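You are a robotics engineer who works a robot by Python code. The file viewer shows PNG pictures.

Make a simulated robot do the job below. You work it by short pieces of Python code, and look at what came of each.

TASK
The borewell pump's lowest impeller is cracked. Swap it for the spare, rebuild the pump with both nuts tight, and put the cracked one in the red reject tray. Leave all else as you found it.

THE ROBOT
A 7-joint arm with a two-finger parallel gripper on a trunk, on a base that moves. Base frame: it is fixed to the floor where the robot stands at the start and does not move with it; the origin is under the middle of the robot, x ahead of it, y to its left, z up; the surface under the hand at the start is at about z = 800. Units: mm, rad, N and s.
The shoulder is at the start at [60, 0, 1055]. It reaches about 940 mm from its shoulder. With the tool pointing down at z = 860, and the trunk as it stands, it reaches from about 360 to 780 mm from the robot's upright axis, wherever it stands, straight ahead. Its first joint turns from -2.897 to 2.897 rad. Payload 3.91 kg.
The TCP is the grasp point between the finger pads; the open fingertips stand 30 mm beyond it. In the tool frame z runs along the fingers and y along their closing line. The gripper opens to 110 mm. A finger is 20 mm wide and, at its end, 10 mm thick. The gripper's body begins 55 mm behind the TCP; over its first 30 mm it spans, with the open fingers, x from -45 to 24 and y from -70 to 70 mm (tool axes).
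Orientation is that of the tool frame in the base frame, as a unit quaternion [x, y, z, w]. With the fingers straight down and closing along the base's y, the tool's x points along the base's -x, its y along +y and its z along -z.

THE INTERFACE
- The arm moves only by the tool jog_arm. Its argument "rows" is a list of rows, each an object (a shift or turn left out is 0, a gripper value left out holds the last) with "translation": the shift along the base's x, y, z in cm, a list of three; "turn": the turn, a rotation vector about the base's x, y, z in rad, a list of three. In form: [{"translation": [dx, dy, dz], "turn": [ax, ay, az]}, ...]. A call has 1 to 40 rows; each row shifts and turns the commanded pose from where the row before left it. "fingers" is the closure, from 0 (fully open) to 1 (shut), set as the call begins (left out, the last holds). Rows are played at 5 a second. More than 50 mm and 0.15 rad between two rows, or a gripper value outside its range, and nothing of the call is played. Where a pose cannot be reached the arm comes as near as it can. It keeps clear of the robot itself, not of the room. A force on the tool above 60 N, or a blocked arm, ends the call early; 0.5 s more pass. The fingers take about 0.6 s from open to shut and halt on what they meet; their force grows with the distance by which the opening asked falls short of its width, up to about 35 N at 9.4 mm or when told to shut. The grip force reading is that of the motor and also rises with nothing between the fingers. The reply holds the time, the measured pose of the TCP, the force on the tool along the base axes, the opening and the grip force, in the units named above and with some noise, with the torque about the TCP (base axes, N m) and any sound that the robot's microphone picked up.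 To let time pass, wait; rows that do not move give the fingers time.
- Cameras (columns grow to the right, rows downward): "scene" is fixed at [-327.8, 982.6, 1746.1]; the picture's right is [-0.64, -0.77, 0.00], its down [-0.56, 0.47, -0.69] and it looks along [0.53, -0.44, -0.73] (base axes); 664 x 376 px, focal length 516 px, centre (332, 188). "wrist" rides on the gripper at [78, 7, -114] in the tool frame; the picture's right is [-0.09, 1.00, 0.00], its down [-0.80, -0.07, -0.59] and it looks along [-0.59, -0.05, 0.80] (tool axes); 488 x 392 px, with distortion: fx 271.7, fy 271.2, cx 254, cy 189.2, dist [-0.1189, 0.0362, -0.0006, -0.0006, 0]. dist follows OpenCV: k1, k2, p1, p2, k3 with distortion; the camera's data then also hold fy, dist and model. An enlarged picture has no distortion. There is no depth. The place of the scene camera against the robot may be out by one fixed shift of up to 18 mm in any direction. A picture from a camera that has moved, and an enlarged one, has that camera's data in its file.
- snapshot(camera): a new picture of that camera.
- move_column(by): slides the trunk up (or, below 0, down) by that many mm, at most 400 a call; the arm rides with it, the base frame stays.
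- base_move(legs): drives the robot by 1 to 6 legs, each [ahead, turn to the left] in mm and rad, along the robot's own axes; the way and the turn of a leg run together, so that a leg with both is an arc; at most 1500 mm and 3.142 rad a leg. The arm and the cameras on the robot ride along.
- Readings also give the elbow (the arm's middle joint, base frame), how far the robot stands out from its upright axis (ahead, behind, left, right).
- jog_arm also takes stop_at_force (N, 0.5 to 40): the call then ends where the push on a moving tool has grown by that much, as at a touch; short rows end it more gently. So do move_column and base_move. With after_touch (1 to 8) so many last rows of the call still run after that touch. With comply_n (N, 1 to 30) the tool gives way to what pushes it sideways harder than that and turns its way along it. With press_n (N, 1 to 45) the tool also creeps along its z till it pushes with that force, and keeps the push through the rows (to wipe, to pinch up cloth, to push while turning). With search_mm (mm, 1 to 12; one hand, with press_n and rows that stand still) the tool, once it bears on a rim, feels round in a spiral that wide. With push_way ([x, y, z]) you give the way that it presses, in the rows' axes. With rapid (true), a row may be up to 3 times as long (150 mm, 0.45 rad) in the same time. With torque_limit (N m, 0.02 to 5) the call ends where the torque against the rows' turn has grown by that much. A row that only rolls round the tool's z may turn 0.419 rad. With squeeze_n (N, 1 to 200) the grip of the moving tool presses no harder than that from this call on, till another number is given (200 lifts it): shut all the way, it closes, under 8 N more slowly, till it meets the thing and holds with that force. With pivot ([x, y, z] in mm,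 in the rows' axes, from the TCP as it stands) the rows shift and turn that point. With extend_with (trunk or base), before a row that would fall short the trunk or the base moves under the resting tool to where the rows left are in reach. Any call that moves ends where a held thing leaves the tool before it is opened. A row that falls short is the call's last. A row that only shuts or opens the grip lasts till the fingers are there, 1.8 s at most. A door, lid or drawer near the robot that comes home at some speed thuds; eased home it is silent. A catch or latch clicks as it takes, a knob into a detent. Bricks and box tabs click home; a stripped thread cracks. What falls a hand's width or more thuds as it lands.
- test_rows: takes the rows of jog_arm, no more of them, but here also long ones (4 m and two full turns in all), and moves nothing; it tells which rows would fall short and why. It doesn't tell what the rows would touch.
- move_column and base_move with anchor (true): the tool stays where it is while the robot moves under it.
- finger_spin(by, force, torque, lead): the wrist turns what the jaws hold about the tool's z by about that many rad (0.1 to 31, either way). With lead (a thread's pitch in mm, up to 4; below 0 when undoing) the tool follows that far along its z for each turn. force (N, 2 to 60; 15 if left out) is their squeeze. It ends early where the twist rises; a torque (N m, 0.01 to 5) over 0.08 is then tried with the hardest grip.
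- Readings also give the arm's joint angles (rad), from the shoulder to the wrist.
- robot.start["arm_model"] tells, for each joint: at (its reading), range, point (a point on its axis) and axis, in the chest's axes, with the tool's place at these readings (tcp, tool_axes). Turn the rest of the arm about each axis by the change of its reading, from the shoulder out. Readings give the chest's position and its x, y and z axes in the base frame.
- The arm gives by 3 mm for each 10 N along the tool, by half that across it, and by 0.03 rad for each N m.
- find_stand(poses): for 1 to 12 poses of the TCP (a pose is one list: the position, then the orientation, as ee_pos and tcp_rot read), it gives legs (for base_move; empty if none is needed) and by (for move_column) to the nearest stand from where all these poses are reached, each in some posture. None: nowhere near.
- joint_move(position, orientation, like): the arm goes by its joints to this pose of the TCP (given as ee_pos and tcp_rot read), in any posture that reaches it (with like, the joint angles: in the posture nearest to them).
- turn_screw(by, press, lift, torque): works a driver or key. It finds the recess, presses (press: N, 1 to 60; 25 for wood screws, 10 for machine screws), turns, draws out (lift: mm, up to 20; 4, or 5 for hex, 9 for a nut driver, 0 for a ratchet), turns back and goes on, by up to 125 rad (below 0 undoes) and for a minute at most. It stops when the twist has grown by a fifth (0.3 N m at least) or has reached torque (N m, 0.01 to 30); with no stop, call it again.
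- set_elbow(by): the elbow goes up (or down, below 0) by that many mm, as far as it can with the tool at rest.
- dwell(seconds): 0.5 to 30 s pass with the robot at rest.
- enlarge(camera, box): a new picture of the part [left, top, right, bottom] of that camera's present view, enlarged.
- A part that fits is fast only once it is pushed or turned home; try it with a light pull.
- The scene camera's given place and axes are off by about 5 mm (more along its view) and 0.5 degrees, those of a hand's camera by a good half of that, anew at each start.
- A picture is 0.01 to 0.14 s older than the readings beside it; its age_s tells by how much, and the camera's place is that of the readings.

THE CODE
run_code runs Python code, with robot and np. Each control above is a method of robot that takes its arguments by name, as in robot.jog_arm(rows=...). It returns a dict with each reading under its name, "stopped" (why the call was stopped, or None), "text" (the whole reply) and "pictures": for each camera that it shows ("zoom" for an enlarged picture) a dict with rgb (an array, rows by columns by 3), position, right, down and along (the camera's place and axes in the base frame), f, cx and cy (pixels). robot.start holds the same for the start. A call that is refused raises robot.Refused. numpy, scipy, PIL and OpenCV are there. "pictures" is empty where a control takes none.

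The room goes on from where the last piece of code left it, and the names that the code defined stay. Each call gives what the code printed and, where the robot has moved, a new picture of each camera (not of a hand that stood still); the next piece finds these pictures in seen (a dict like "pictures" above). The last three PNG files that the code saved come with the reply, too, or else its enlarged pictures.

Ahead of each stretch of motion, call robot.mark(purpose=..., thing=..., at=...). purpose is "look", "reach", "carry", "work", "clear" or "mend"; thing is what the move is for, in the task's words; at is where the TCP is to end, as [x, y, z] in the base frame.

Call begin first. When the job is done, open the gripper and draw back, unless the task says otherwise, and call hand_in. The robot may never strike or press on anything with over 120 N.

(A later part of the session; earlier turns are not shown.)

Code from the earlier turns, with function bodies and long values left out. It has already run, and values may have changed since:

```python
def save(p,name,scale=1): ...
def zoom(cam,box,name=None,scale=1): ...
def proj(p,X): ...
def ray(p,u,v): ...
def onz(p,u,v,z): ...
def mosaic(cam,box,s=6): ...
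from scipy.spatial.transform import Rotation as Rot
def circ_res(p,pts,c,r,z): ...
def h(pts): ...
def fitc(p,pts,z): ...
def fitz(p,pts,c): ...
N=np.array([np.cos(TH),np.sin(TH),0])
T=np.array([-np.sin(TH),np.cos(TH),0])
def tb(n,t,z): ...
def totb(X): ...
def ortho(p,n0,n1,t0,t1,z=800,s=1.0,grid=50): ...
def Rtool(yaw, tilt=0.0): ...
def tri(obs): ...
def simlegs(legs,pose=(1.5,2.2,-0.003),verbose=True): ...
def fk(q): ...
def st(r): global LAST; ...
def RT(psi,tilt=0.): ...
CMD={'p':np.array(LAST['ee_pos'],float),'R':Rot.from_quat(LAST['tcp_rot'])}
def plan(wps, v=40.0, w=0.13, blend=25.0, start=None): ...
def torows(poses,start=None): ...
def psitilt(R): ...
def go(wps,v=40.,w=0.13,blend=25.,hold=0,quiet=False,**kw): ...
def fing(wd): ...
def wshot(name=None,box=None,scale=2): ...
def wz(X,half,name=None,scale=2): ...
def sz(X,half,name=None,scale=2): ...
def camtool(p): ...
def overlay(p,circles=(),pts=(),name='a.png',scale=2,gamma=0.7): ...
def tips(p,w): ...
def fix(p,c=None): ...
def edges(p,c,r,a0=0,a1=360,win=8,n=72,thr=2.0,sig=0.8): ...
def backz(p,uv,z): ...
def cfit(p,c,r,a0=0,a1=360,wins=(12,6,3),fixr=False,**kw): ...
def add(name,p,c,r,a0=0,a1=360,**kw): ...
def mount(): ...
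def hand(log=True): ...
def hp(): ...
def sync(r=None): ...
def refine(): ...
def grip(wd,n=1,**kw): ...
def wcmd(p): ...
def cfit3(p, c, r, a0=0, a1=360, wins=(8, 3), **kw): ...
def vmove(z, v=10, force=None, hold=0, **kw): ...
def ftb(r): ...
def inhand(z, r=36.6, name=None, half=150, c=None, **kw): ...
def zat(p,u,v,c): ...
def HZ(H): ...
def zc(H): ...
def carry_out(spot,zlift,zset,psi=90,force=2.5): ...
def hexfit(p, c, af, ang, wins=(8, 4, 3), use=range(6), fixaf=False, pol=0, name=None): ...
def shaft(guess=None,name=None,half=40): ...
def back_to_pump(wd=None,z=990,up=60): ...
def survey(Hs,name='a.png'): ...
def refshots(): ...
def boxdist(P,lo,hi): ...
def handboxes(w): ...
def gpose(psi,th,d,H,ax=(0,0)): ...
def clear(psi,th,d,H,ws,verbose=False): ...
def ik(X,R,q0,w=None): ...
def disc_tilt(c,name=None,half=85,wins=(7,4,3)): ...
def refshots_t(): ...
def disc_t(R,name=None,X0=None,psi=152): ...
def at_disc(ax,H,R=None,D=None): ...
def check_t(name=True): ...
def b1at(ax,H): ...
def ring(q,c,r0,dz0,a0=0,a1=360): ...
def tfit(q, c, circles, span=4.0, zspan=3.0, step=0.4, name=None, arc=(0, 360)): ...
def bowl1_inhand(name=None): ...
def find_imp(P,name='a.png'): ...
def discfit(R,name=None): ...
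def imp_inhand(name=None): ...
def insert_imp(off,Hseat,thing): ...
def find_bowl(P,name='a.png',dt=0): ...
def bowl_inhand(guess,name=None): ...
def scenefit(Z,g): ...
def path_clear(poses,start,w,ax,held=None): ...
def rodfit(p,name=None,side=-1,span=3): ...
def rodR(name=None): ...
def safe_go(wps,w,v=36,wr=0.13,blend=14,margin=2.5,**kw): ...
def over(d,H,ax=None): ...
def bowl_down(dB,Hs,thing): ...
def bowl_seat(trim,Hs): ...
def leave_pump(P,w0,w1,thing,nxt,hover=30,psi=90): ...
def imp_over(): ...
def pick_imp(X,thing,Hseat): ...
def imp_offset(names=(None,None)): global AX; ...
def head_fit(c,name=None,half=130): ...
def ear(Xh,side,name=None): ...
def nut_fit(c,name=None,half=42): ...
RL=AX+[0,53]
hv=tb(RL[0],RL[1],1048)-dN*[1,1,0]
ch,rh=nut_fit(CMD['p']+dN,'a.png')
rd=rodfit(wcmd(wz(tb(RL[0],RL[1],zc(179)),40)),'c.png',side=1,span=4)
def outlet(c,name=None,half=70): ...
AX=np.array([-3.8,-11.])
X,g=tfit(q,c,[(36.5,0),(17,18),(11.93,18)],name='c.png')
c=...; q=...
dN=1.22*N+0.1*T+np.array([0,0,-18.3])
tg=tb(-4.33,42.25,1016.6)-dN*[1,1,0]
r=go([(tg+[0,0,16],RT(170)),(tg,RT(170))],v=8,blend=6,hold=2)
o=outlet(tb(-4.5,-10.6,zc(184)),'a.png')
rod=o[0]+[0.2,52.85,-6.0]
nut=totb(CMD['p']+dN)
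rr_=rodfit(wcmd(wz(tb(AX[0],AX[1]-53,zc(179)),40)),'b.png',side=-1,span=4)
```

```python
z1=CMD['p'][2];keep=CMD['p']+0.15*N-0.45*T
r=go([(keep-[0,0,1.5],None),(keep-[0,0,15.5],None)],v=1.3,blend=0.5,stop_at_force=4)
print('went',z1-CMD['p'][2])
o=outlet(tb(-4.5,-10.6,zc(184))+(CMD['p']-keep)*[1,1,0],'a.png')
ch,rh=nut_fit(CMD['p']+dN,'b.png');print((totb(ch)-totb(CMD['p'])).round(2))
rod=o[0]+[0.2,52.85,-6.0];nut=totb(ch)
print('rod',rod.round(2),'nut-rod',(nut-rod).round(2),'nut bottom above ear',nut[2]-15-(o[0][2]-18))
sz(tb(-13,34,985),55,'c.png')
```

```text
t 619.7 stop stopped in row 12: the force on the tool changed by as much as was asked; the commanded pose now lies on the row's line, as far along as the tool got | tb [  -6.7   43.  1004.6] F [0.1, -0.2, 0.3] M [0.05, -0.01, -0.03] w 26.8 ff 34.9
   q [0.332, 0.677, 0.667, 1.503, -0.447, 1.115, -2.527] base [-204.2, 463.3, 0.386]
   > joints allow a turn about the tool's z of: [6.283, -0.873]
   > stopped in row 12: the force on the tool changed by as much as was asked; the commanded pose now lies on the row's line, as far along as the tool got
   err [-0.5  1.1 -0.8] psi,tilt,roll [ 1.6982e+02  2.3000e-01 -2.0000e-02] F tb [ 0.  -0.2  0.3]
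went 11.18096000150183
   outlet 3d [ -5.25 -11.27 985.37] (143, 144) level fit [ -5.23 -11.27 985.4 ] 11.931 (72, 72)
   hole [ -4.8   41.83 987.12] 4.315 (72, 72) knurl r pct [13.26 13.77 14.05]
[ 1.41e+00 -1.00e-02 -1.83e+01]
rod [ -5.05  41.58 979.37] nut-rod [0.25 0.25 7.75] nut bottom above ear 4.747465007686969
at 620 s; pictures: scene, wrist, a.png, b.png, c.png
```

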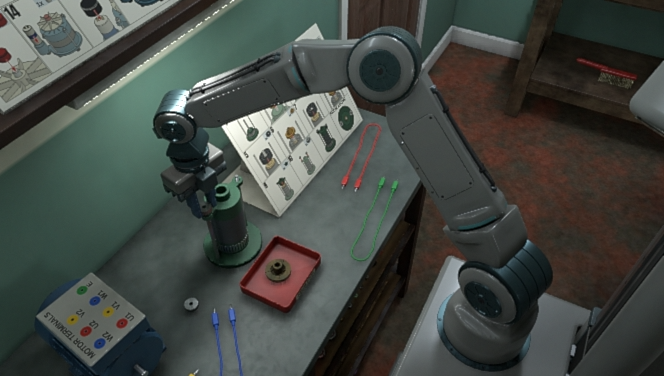

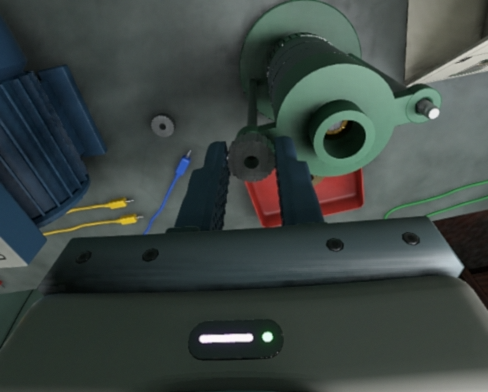

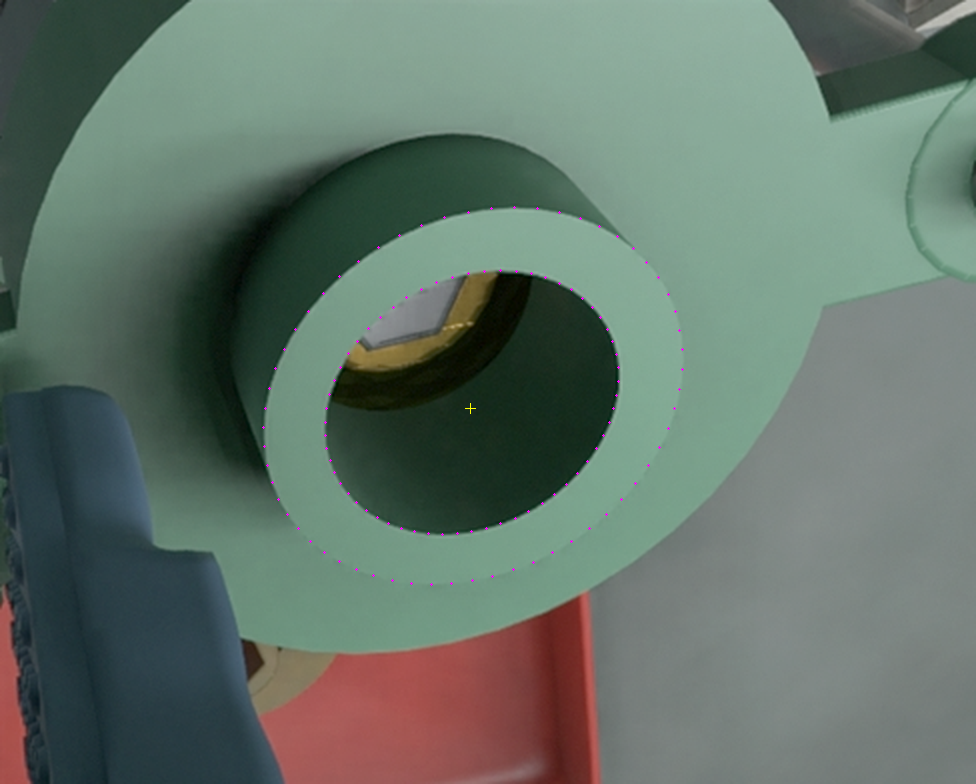

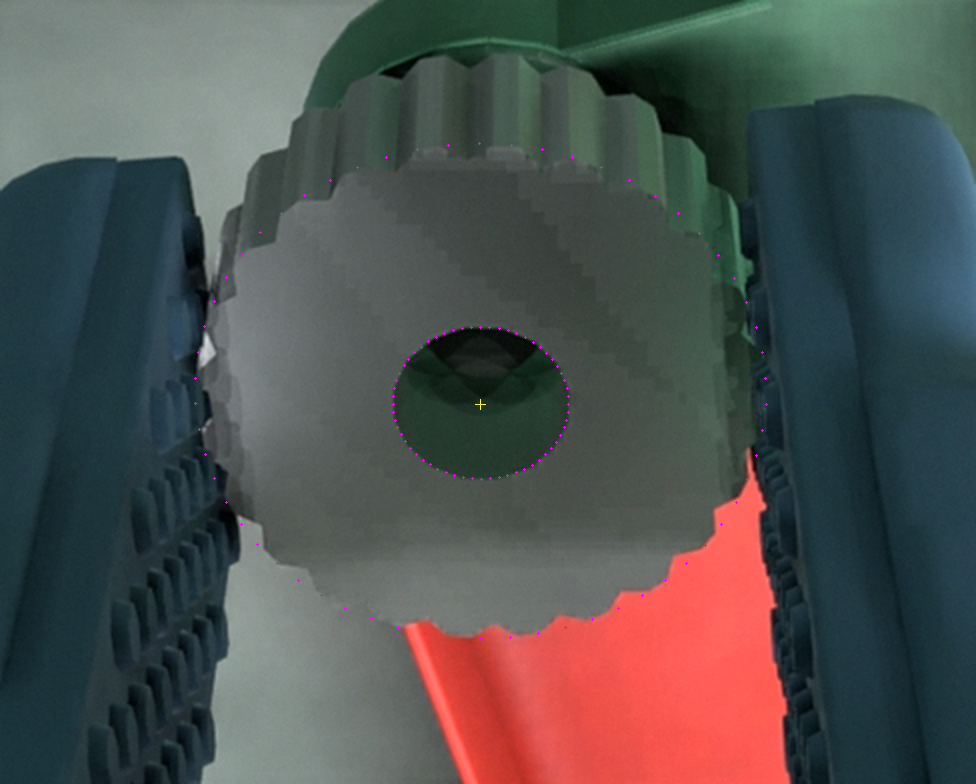

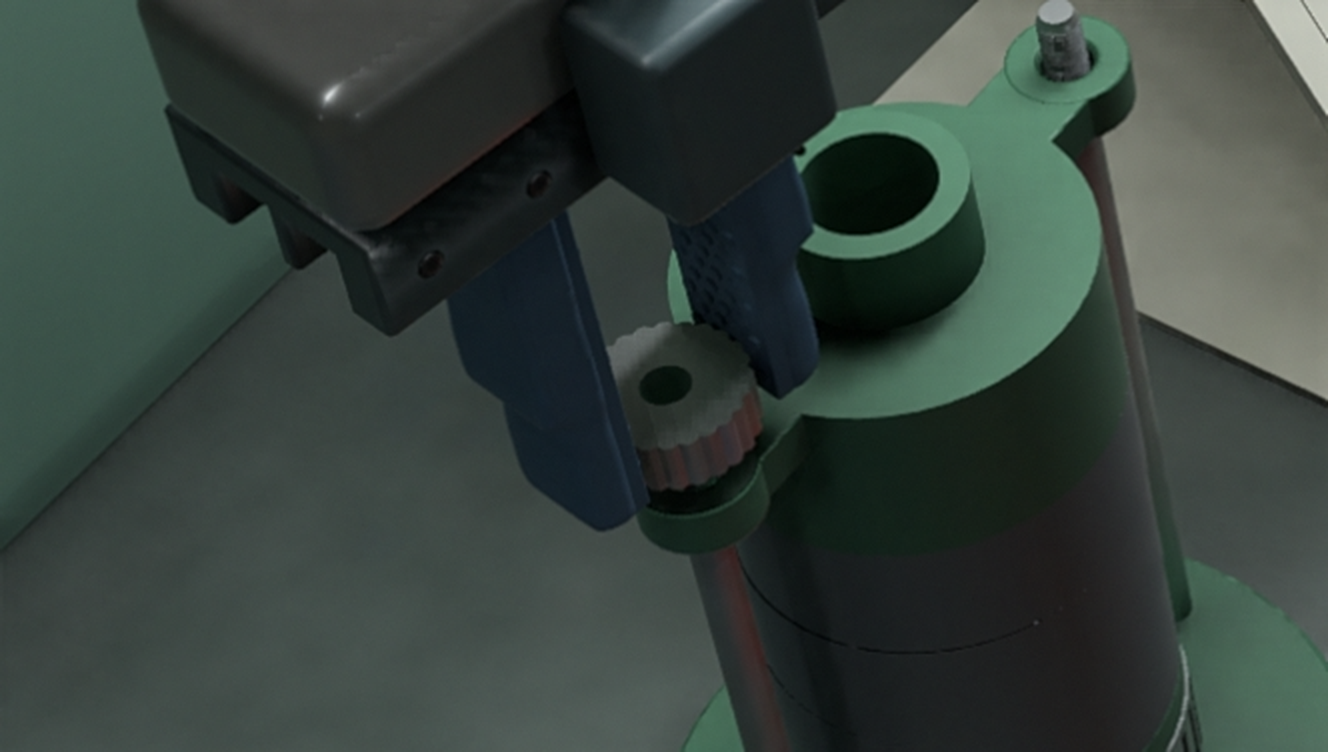

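```python
def first_turn(ecc,psi0,ang,push=0.7):
    # clockwise turn about a point ecc mm toward the camera side of the TCP, following the thread's lead
    xd=lambda ps:RT(ps).apply([1,0,0])
    c=CMD['p']+ecc*xd(psi0);n=int(round(ang/30));wps=[]
    for k in range(1,n+1):
        ps=psi0-ang*k/n
        wps.append((c-ecc*xd(ps)-[0,0,push+1.25*ang*k/n/360],RT(ps)))
    return go(wps,v=10,w=0.145,blend=0.01,hold=2,stop_at_force=8)
robot.mark(purpose='work',thing='left nut, screwed down tight',at=(CMD['p']-[0,0,4.7]).tolist())
before=(totb(CMD['p']).copy(),o[0].copy(),totb(ch))
r=first_turn(0.8,170,180)
o2=outlet(tb(-5.2,-11.3,zc(184)),'a.png')
ch,rh=nut_fit(CMD['p']+[0,0,-18.3],'b.png');print((totb(ch)-totb(CMD['p'])).round(2))
print(before,totb(CMD['p']))
sz(tb(-13,34,985),55,'c.png')
```

```text
t 625.1 stop stopped in row 25: the force on the tool changed by as much as was asked; the commanded pose now lies on the row's line, as far along as the tool got | tb [  -7.5   40.7 1004.6] F [-0.8, -0.3, 0.7] M [0.04, -0.01, -0.01] w 26.4 ff 34.4
   q [-0.119, 0.592, -0.024, 1.497, 0.014, 1.058, 0.192] base [-204.1, 463.3, 0.386]
   > joints allow a turn about the tool's z of: [3.491, -3.84]
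   > stopped in row 25: the force on the tool changed by as much as was asked; the commanded pose now lies on the row's line, as far along as the tool got
   err [-0.9  0.1 -0. ] psi,tilt,roll [-4.99  0.24  0.08] F tb [-0.9  0.   0.7]
   outlet 3d [ -8.25 -12.81 984.79] (131, 136) level fit [ -8.59 -12.5  985.4 ] 11.874 (72, 72)
   hole [ -8.01  40.45 986.34] 4.321 (72, 72) knurl r pct [13.26 13.76 14.02]
[ -1.39  -0.18 -18.3 ]
(array([  -6.20900013,   41.84287975, 1005.41904   ]), array([ -5.24779558, -11.26868258, 985.37157499]), array([ -4.79912197,  41.83126754, 987.11904   ])) [  -6.6186966    40.62959304 1004.63629586]
at 625 s; pictures: scene, wrist, a.png, b.png, c.png
```

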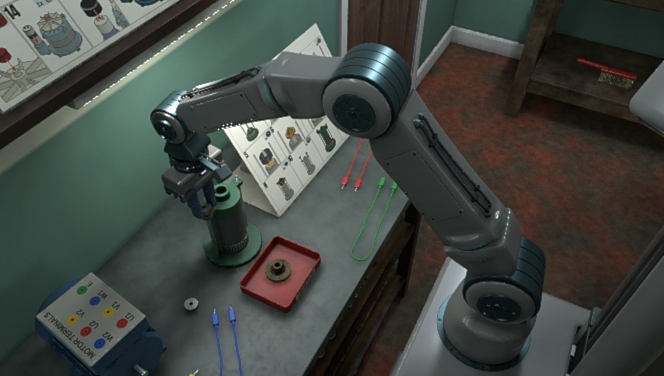

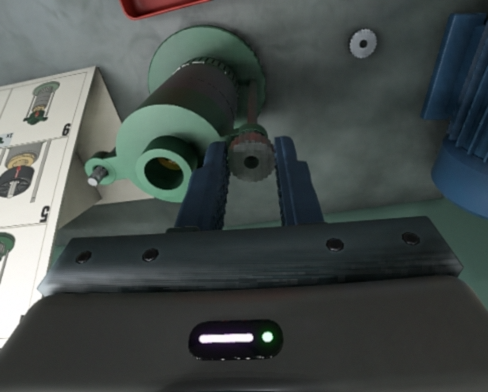

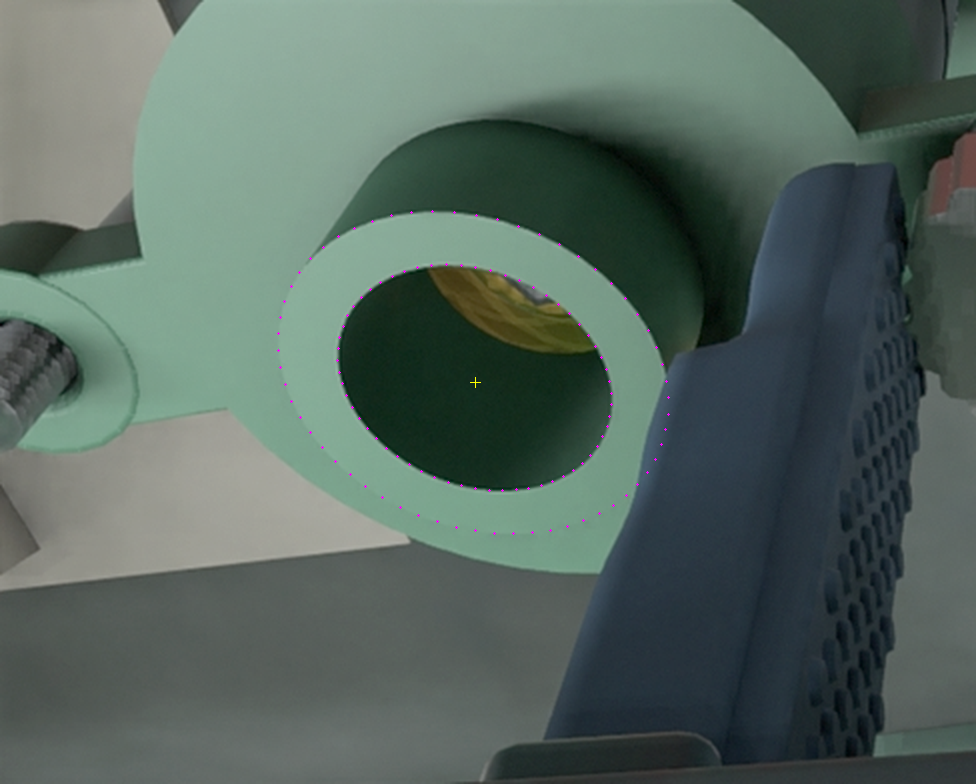

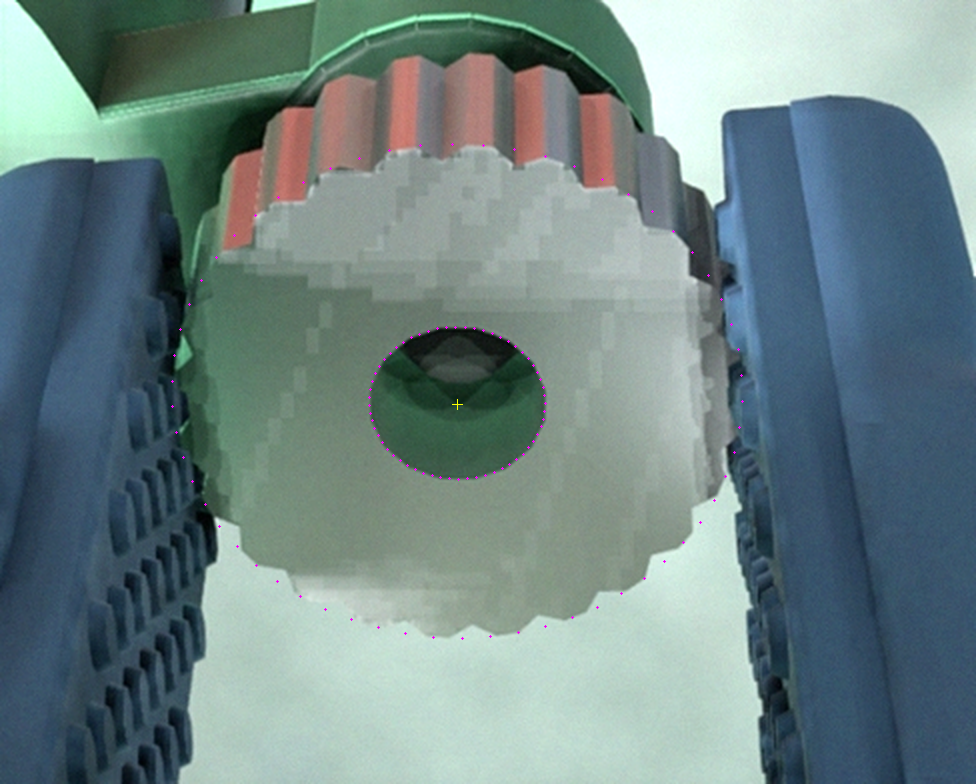

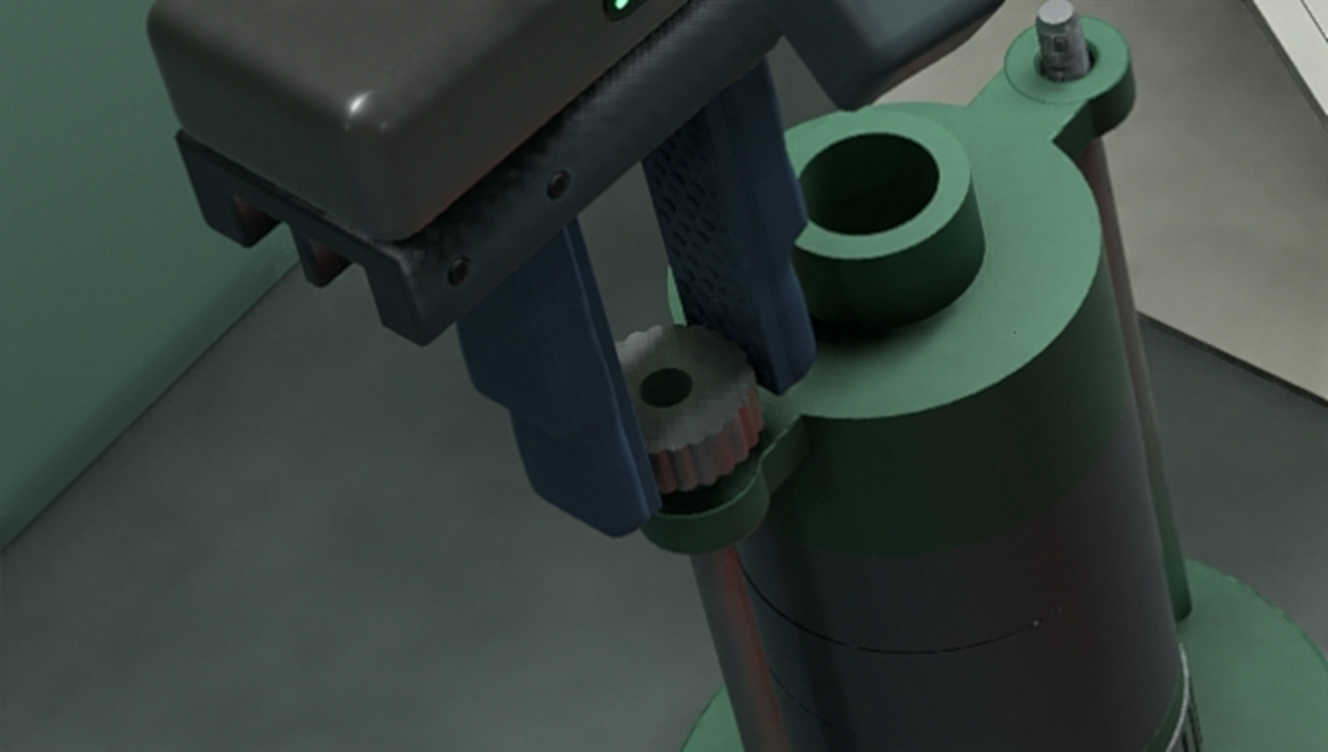

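```python
r=st(robot.finger_spin(by=31,force=15,torque=0.7,lead=1.25));sync(r)
print(psitilt(CMD['R']))
wshot('b.png')
sz(tb(-13,34,985),55,'c.png')
```

```text
t 693.9 stop None | tb [  -7.3   42.  1000.4] F [0.4, -0.5, 0.5] M [-0.01, -0.03, 0.0] w 41.6 ff 0.0
   q [-0.581, 0.717, -0.752, 1.499, 0.52, 1.14, 2.988] base [-204.2, 463.3, 0.386]
   > mean force: [0.24, -0.77, 0.07]
   > fingers rolled: 21.991
   > strokes: 8
[ 1.7415e+02 -4.4000e-01  1.0000e-01]
at 694 s; pictures: scene, wrist, b.png, c.png
```

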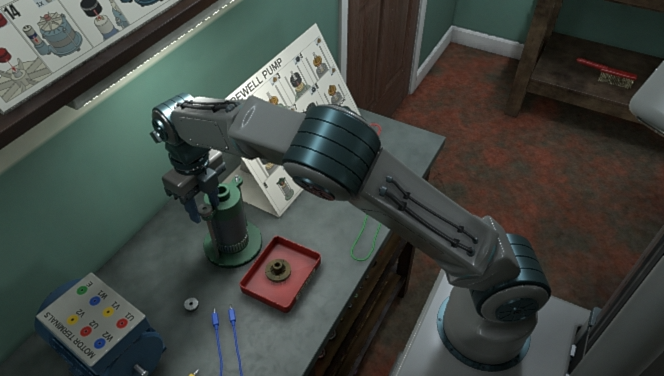

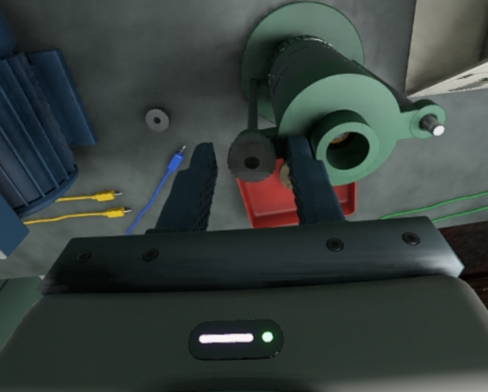

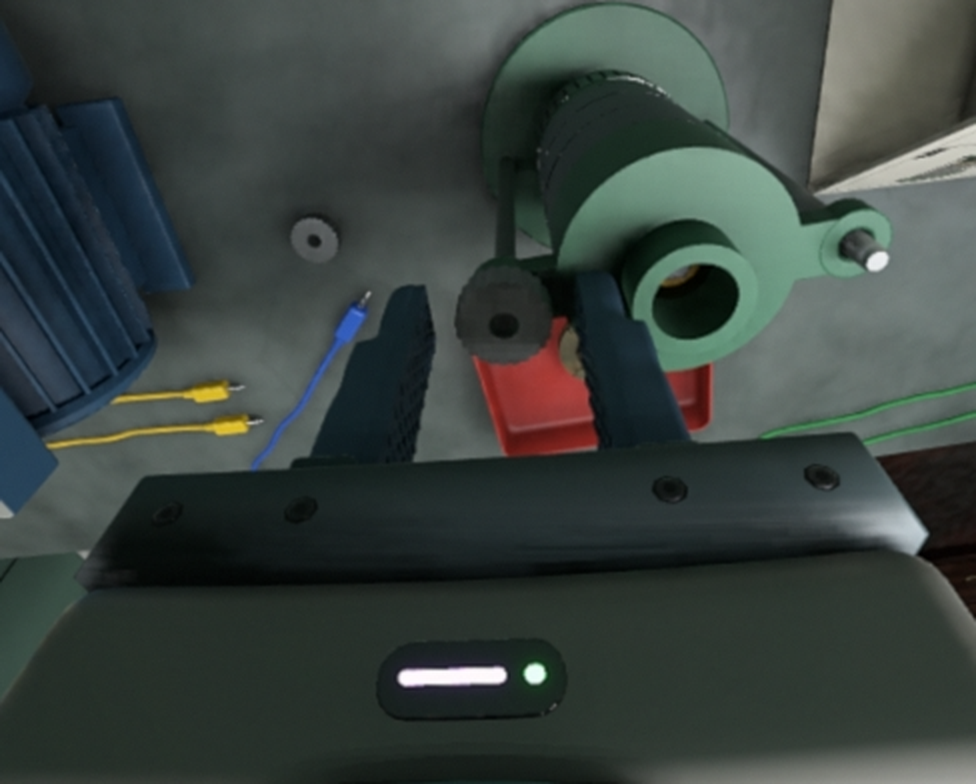

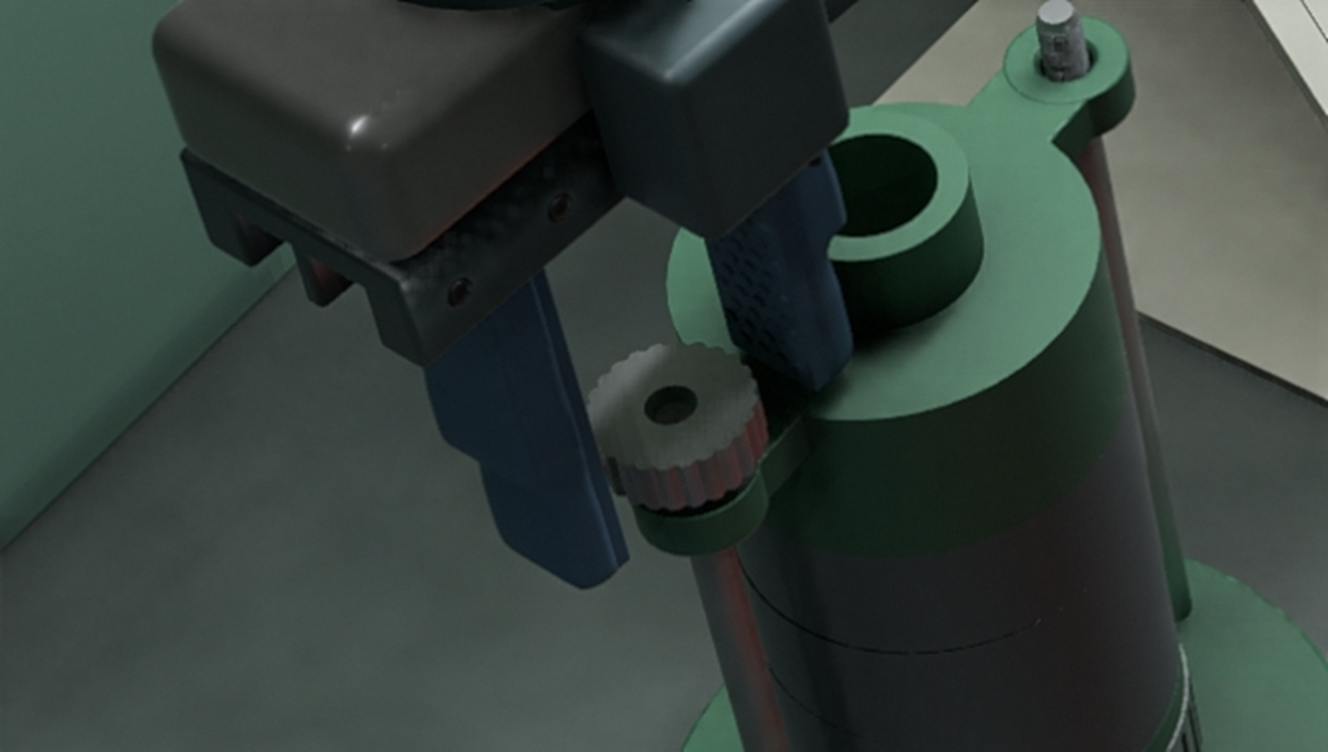

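```python
print(r['text'])
o2=outlet(tb(-5.2,-11.3,zc(184)),'a.png')
ch,rh=nut_fit(CMD['p']+[0,0,-18.3],'b.png');print((totb(ch)-totb(CMD['p'])).round(2))
def nut_height(ch,rh,o,r0=4.32):
    cam=wcmd(wshot())['position'];X=cam+(ch-cam)*r0/rh
    print('   nut',totb(X).round(2),'bottom above ear',round(X[2]-15-(o[0][2]-18),2));return X
nut_height(ch,rh,o2)
```

```text
t: 693.9
ee_pos: [349.2, 752.1, 1000.4]
tcp_rot: [0.991, 0.135, -0.004, 0.0]
ft_force: [0.4, -0.5, 0.5]
mean force: [0.24, -0.77, 0.07]
ft_torque: [-0.01, -0.03, 0.0]
gripper_width: 41.6
finger_force: 0.0
joint angles: [-0.581, 0.717, -0.752, 1.499, 0.52, 1.14, 2.988]
elbow: [22.8, 697.2, 1324.9]
trunk travel left (down, up): [-501.0, 109.0]
robot x, y, heading: [-204.2, 463.3, 0.386]
stands out: [726.0, 254.0, 278.0, 258.0]
chest position: [-204.1, 464.4, 1055.9]
chest axes: [[0.9263, 0.3769, -0.0001], [-0.3769, 0.9263, -0.0001], [0.0, 0.0002, 1.0]]
fingers rolled: 21.991
strokes: 8
   outlet 3d [ -5.81 -10.56 985.72] (131, 131) level fit [ -6.01 -10.65 985.4 ] 11.96 (71, 71)
   hole [ -5.91  42.23 981.42] 4.352 (72, 72) knurl r pct [13.4  13.94 14.09]
[  0.82  -0.02 -18.3 ]
   nut [ -5.35  42.12 982.36] bottom above ear -0.36
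at 694 s; pictures: a.png, b.png
```

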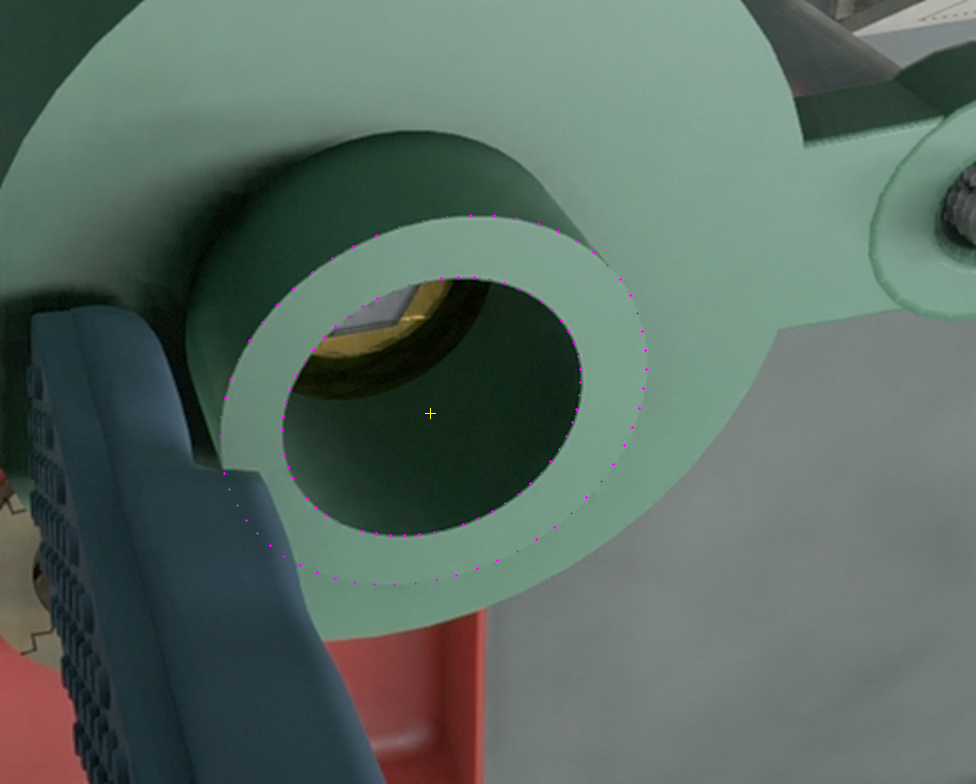

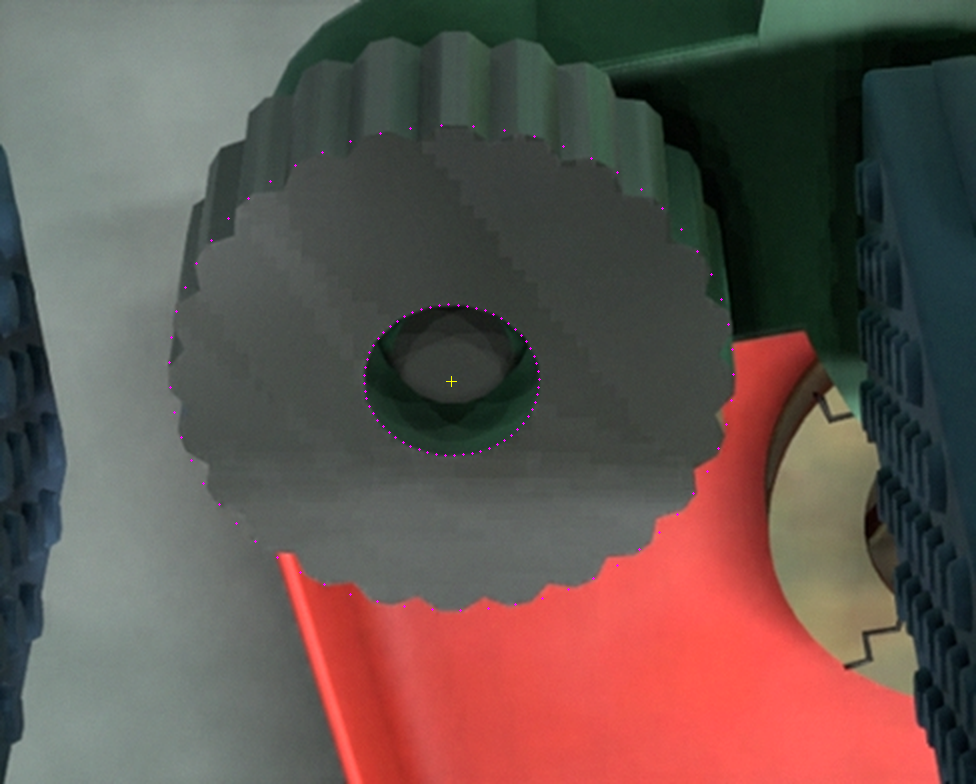

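```python
r=st(robot.finger_spin(by=8,force=15,torque=0.7,lead=1.25));sync(r)
print(psitilt(CMD['R']))
wshot('b.png')
sz(tb(-13,34,985),55,'c.png')
```

```text
t 735.2 stop it turns too hard, or the strokes slip, at about 0.45 N m | tb [ -6.1  42.6 997.8] F [-0.7, -0.2, 1.2] M [0.01, 0.0, -0.04] w 41.6 ff 0.1
   q [-0.312, 0.621, -0.319, 1.501, 0.229, 1.063, 1.408] base [-204.2, 463.3, 0.386]
   > mean force: [-0.07, -0.2, 0.07]
   > fingers rolled: 3.805
   > strokes: 5
   > stopped: it turns too hard, or the strokes slip, at about 0.45 N m
[-83.59   0.87   0.4 ]
at 735 s; pictures: scene, wrist, b.png, c.png
```

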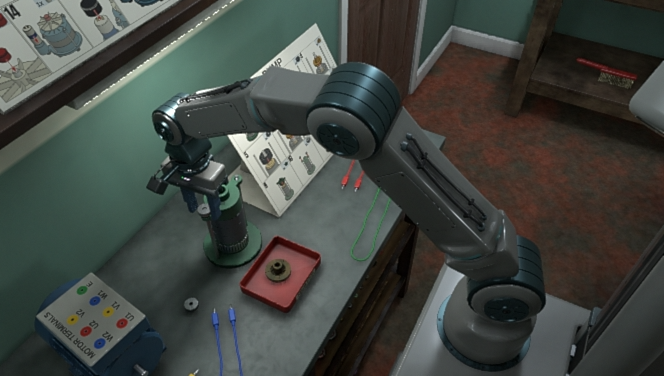

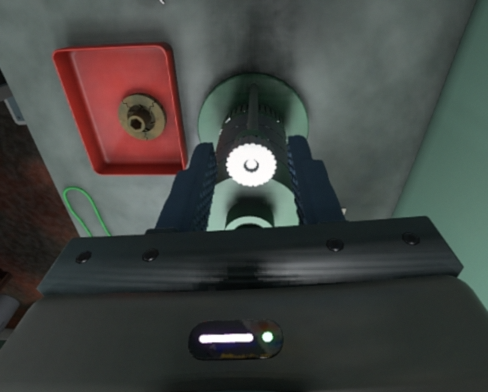

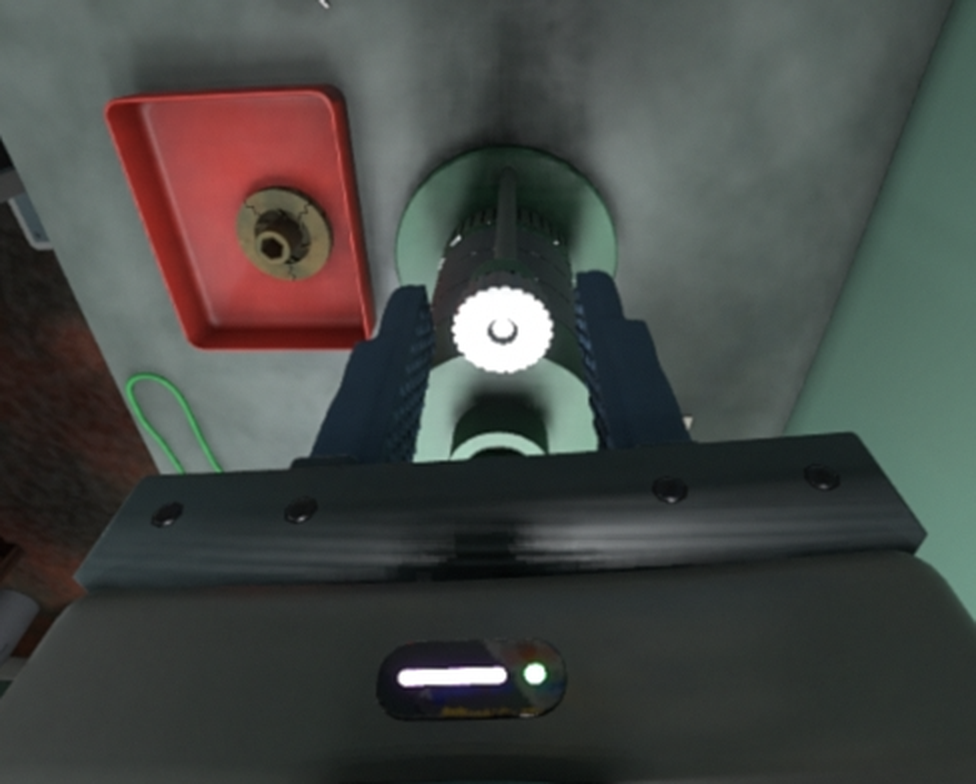

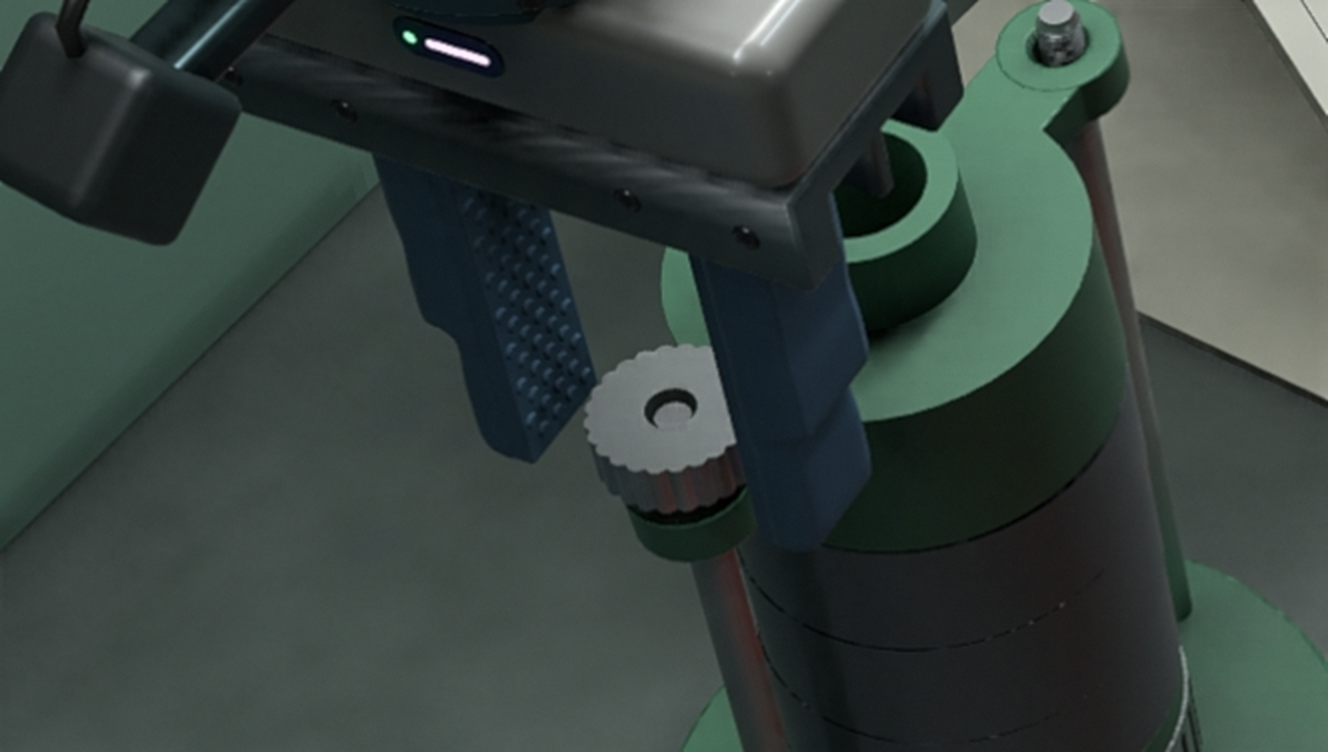

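```python
print(r['text'])
ch,rh=nut_fit(CMD['p']+[0,0,-16.3],'a.png');print((totb(ch)-totb(CMD['p'])).round(2))
print(totb(CMD['p']),totb(hand()[0]),psitilt(hand()[1]),psitilt(Rot.from_quat(r['tcp_rot'])))
sz(tb(-13,-19,900),85,'b.png')
wz(CMD['p']+[0,0,-60],80,'c.png')
```

```text
t: 735.2
ee_pos: [350.1, 753.1, 997.8]
tcp_rot: [0.518, 0.856, 0.001, -0.009]
ft_force: [-0.7, -0.2, 1.2]
mean force: [-0.07, -0.2, 0.07]
ft_torque: [0.01, 0.0, -0.04]
gripper_width: 41.6
finger_force: 0.1
joint angles: [-0.312, 0.621, -0.319, 1.501, 0.229, 1.063, 1.408]
elbow: [47.8, 635.2, 1345.5]
trunk travel left (down, up): [-501.0, 109.0]
robot x, y, heading: [-204.2, 463.3, 0.386]
stands out: [682.0, 254.0, 278.0, 258.0]
chest position: [-204.1, 464.4, 1055.9]
chest axes: [[0.9263, 0.3768, -0.0001], [-0.3768, 0.9263, -0.0001], [0.0, 0.0001, 1.0]]
fingers rolled: 3.805
strokes: 5
stopped: it turns too hard, or the strokes slip, at about 0.45 N m
   hole [ -5.85  42.68 981.6 ] 4.298 (68, 68) knurl r pct [13.34 13.81 14.02]
[ -0.51   0.4  -16.3 ]
[ -5.33136509  42.27583445 997.89810965] [ -4.54323855  41.91082203 997.99621931] [-83.51   0.81   0.37] [-83.67   0.94   0.44]
at 735 s; pictures: a.png, b.png, c.png
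```

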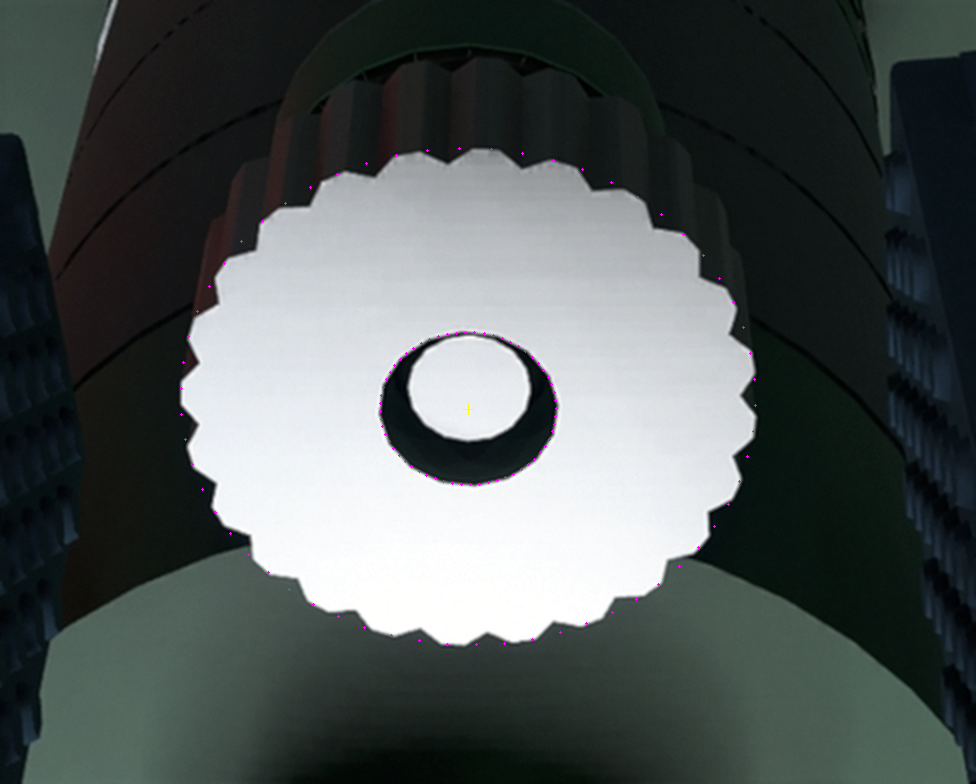

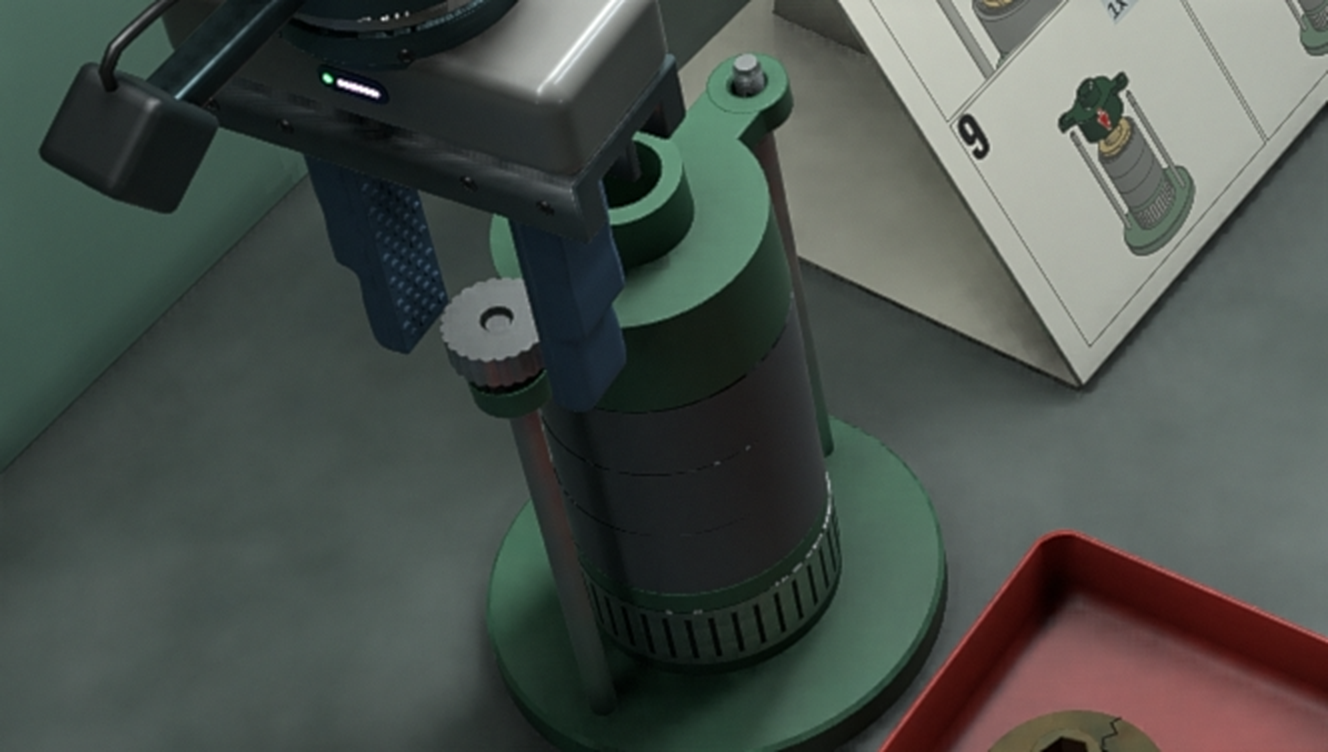

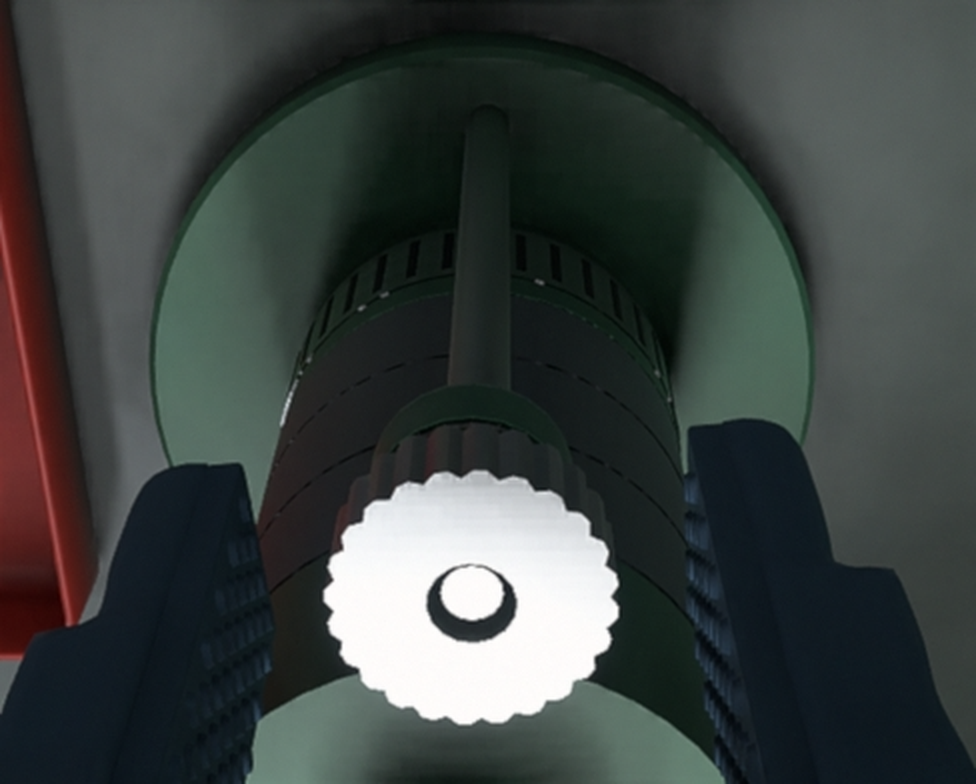

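```python
c=tb(-5.9,41.4,1000.6)
robot.mark(purpose='mend',thing='left nut, backed off to level the head',at=c.tolist())
r=go([(c,RT(-83.6))],v=3,hold=1)
r=grip(0,4)
n=9;wps=[(c+[0,0,0.88*k/n],RT(-83.6+253.6*k/n)) for k in range(1,n+1)]
r=go(wps,v=10,w=0.143,blend=0.01,hold=2,stop_at_force=16)
sz(tb(-13,34,985),55,'c.png')
sz(tb(-13,-19,900),85,'b.png')
```

```text
t 736.1 stop None | tb [  -7.5   41.3 1000.1] F [0.7, 0.4, 0.1] M [0.0, 0.04, 0.01] w 41.6 ff 0.1
   q [-0.321, 0.616, -0.328, 1.504, 0.216, 1.058, 1.415] base [-204.2, 463.3, 0.386]
   > joints allow a turn about the tool's z of: [2.094, -5.236]
   err [-1.6 -0.1 -0.5] psi,tilt,roll [-83.67   0.2    0.12] F tb [0.8 0.1 0.1]
t 737.3 stop None | tb [  -5.8   41.  1000.5] F [-0.1, -0.6, 0.7] M [-0.02, 0.0, 0.0] w 26.8 ff 35.1
   q [-0.321, 0.614, -0.328, 1.503, 0.216, 1.061, 1.417] base [-204.2, 463.3, 0.386]
   > mean force: [-0.37, -0.07, 0.3]
   > joints allow a turn about the tool's z of: [2.094, -5.236]
t 744.5 stop None | tb [  -7.4   41.5 1001.7] F [1.7, 2.1, 2.8] M [-0.05, 0.02, -0.02] w 26.8 ff 35.5
   q [0.337, 0.684, 0.674, 1.504, -0.454, 1.112, -2.531] base [-204.2, 463.3, 0.388]
   > mean force: [1.34, 2.37, 2.94]
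   > joints allow a turn about the tool's z of: [6.283, -0.873]
   err [-1.5  0.1  0.2] psi,tilt,roll [1.7028e+02 1.0000e-02 1.1000e-01] F tb [2.3 1.3 2.8]
at 745 s; pictures: scene, wrist, c.png, b.png
```

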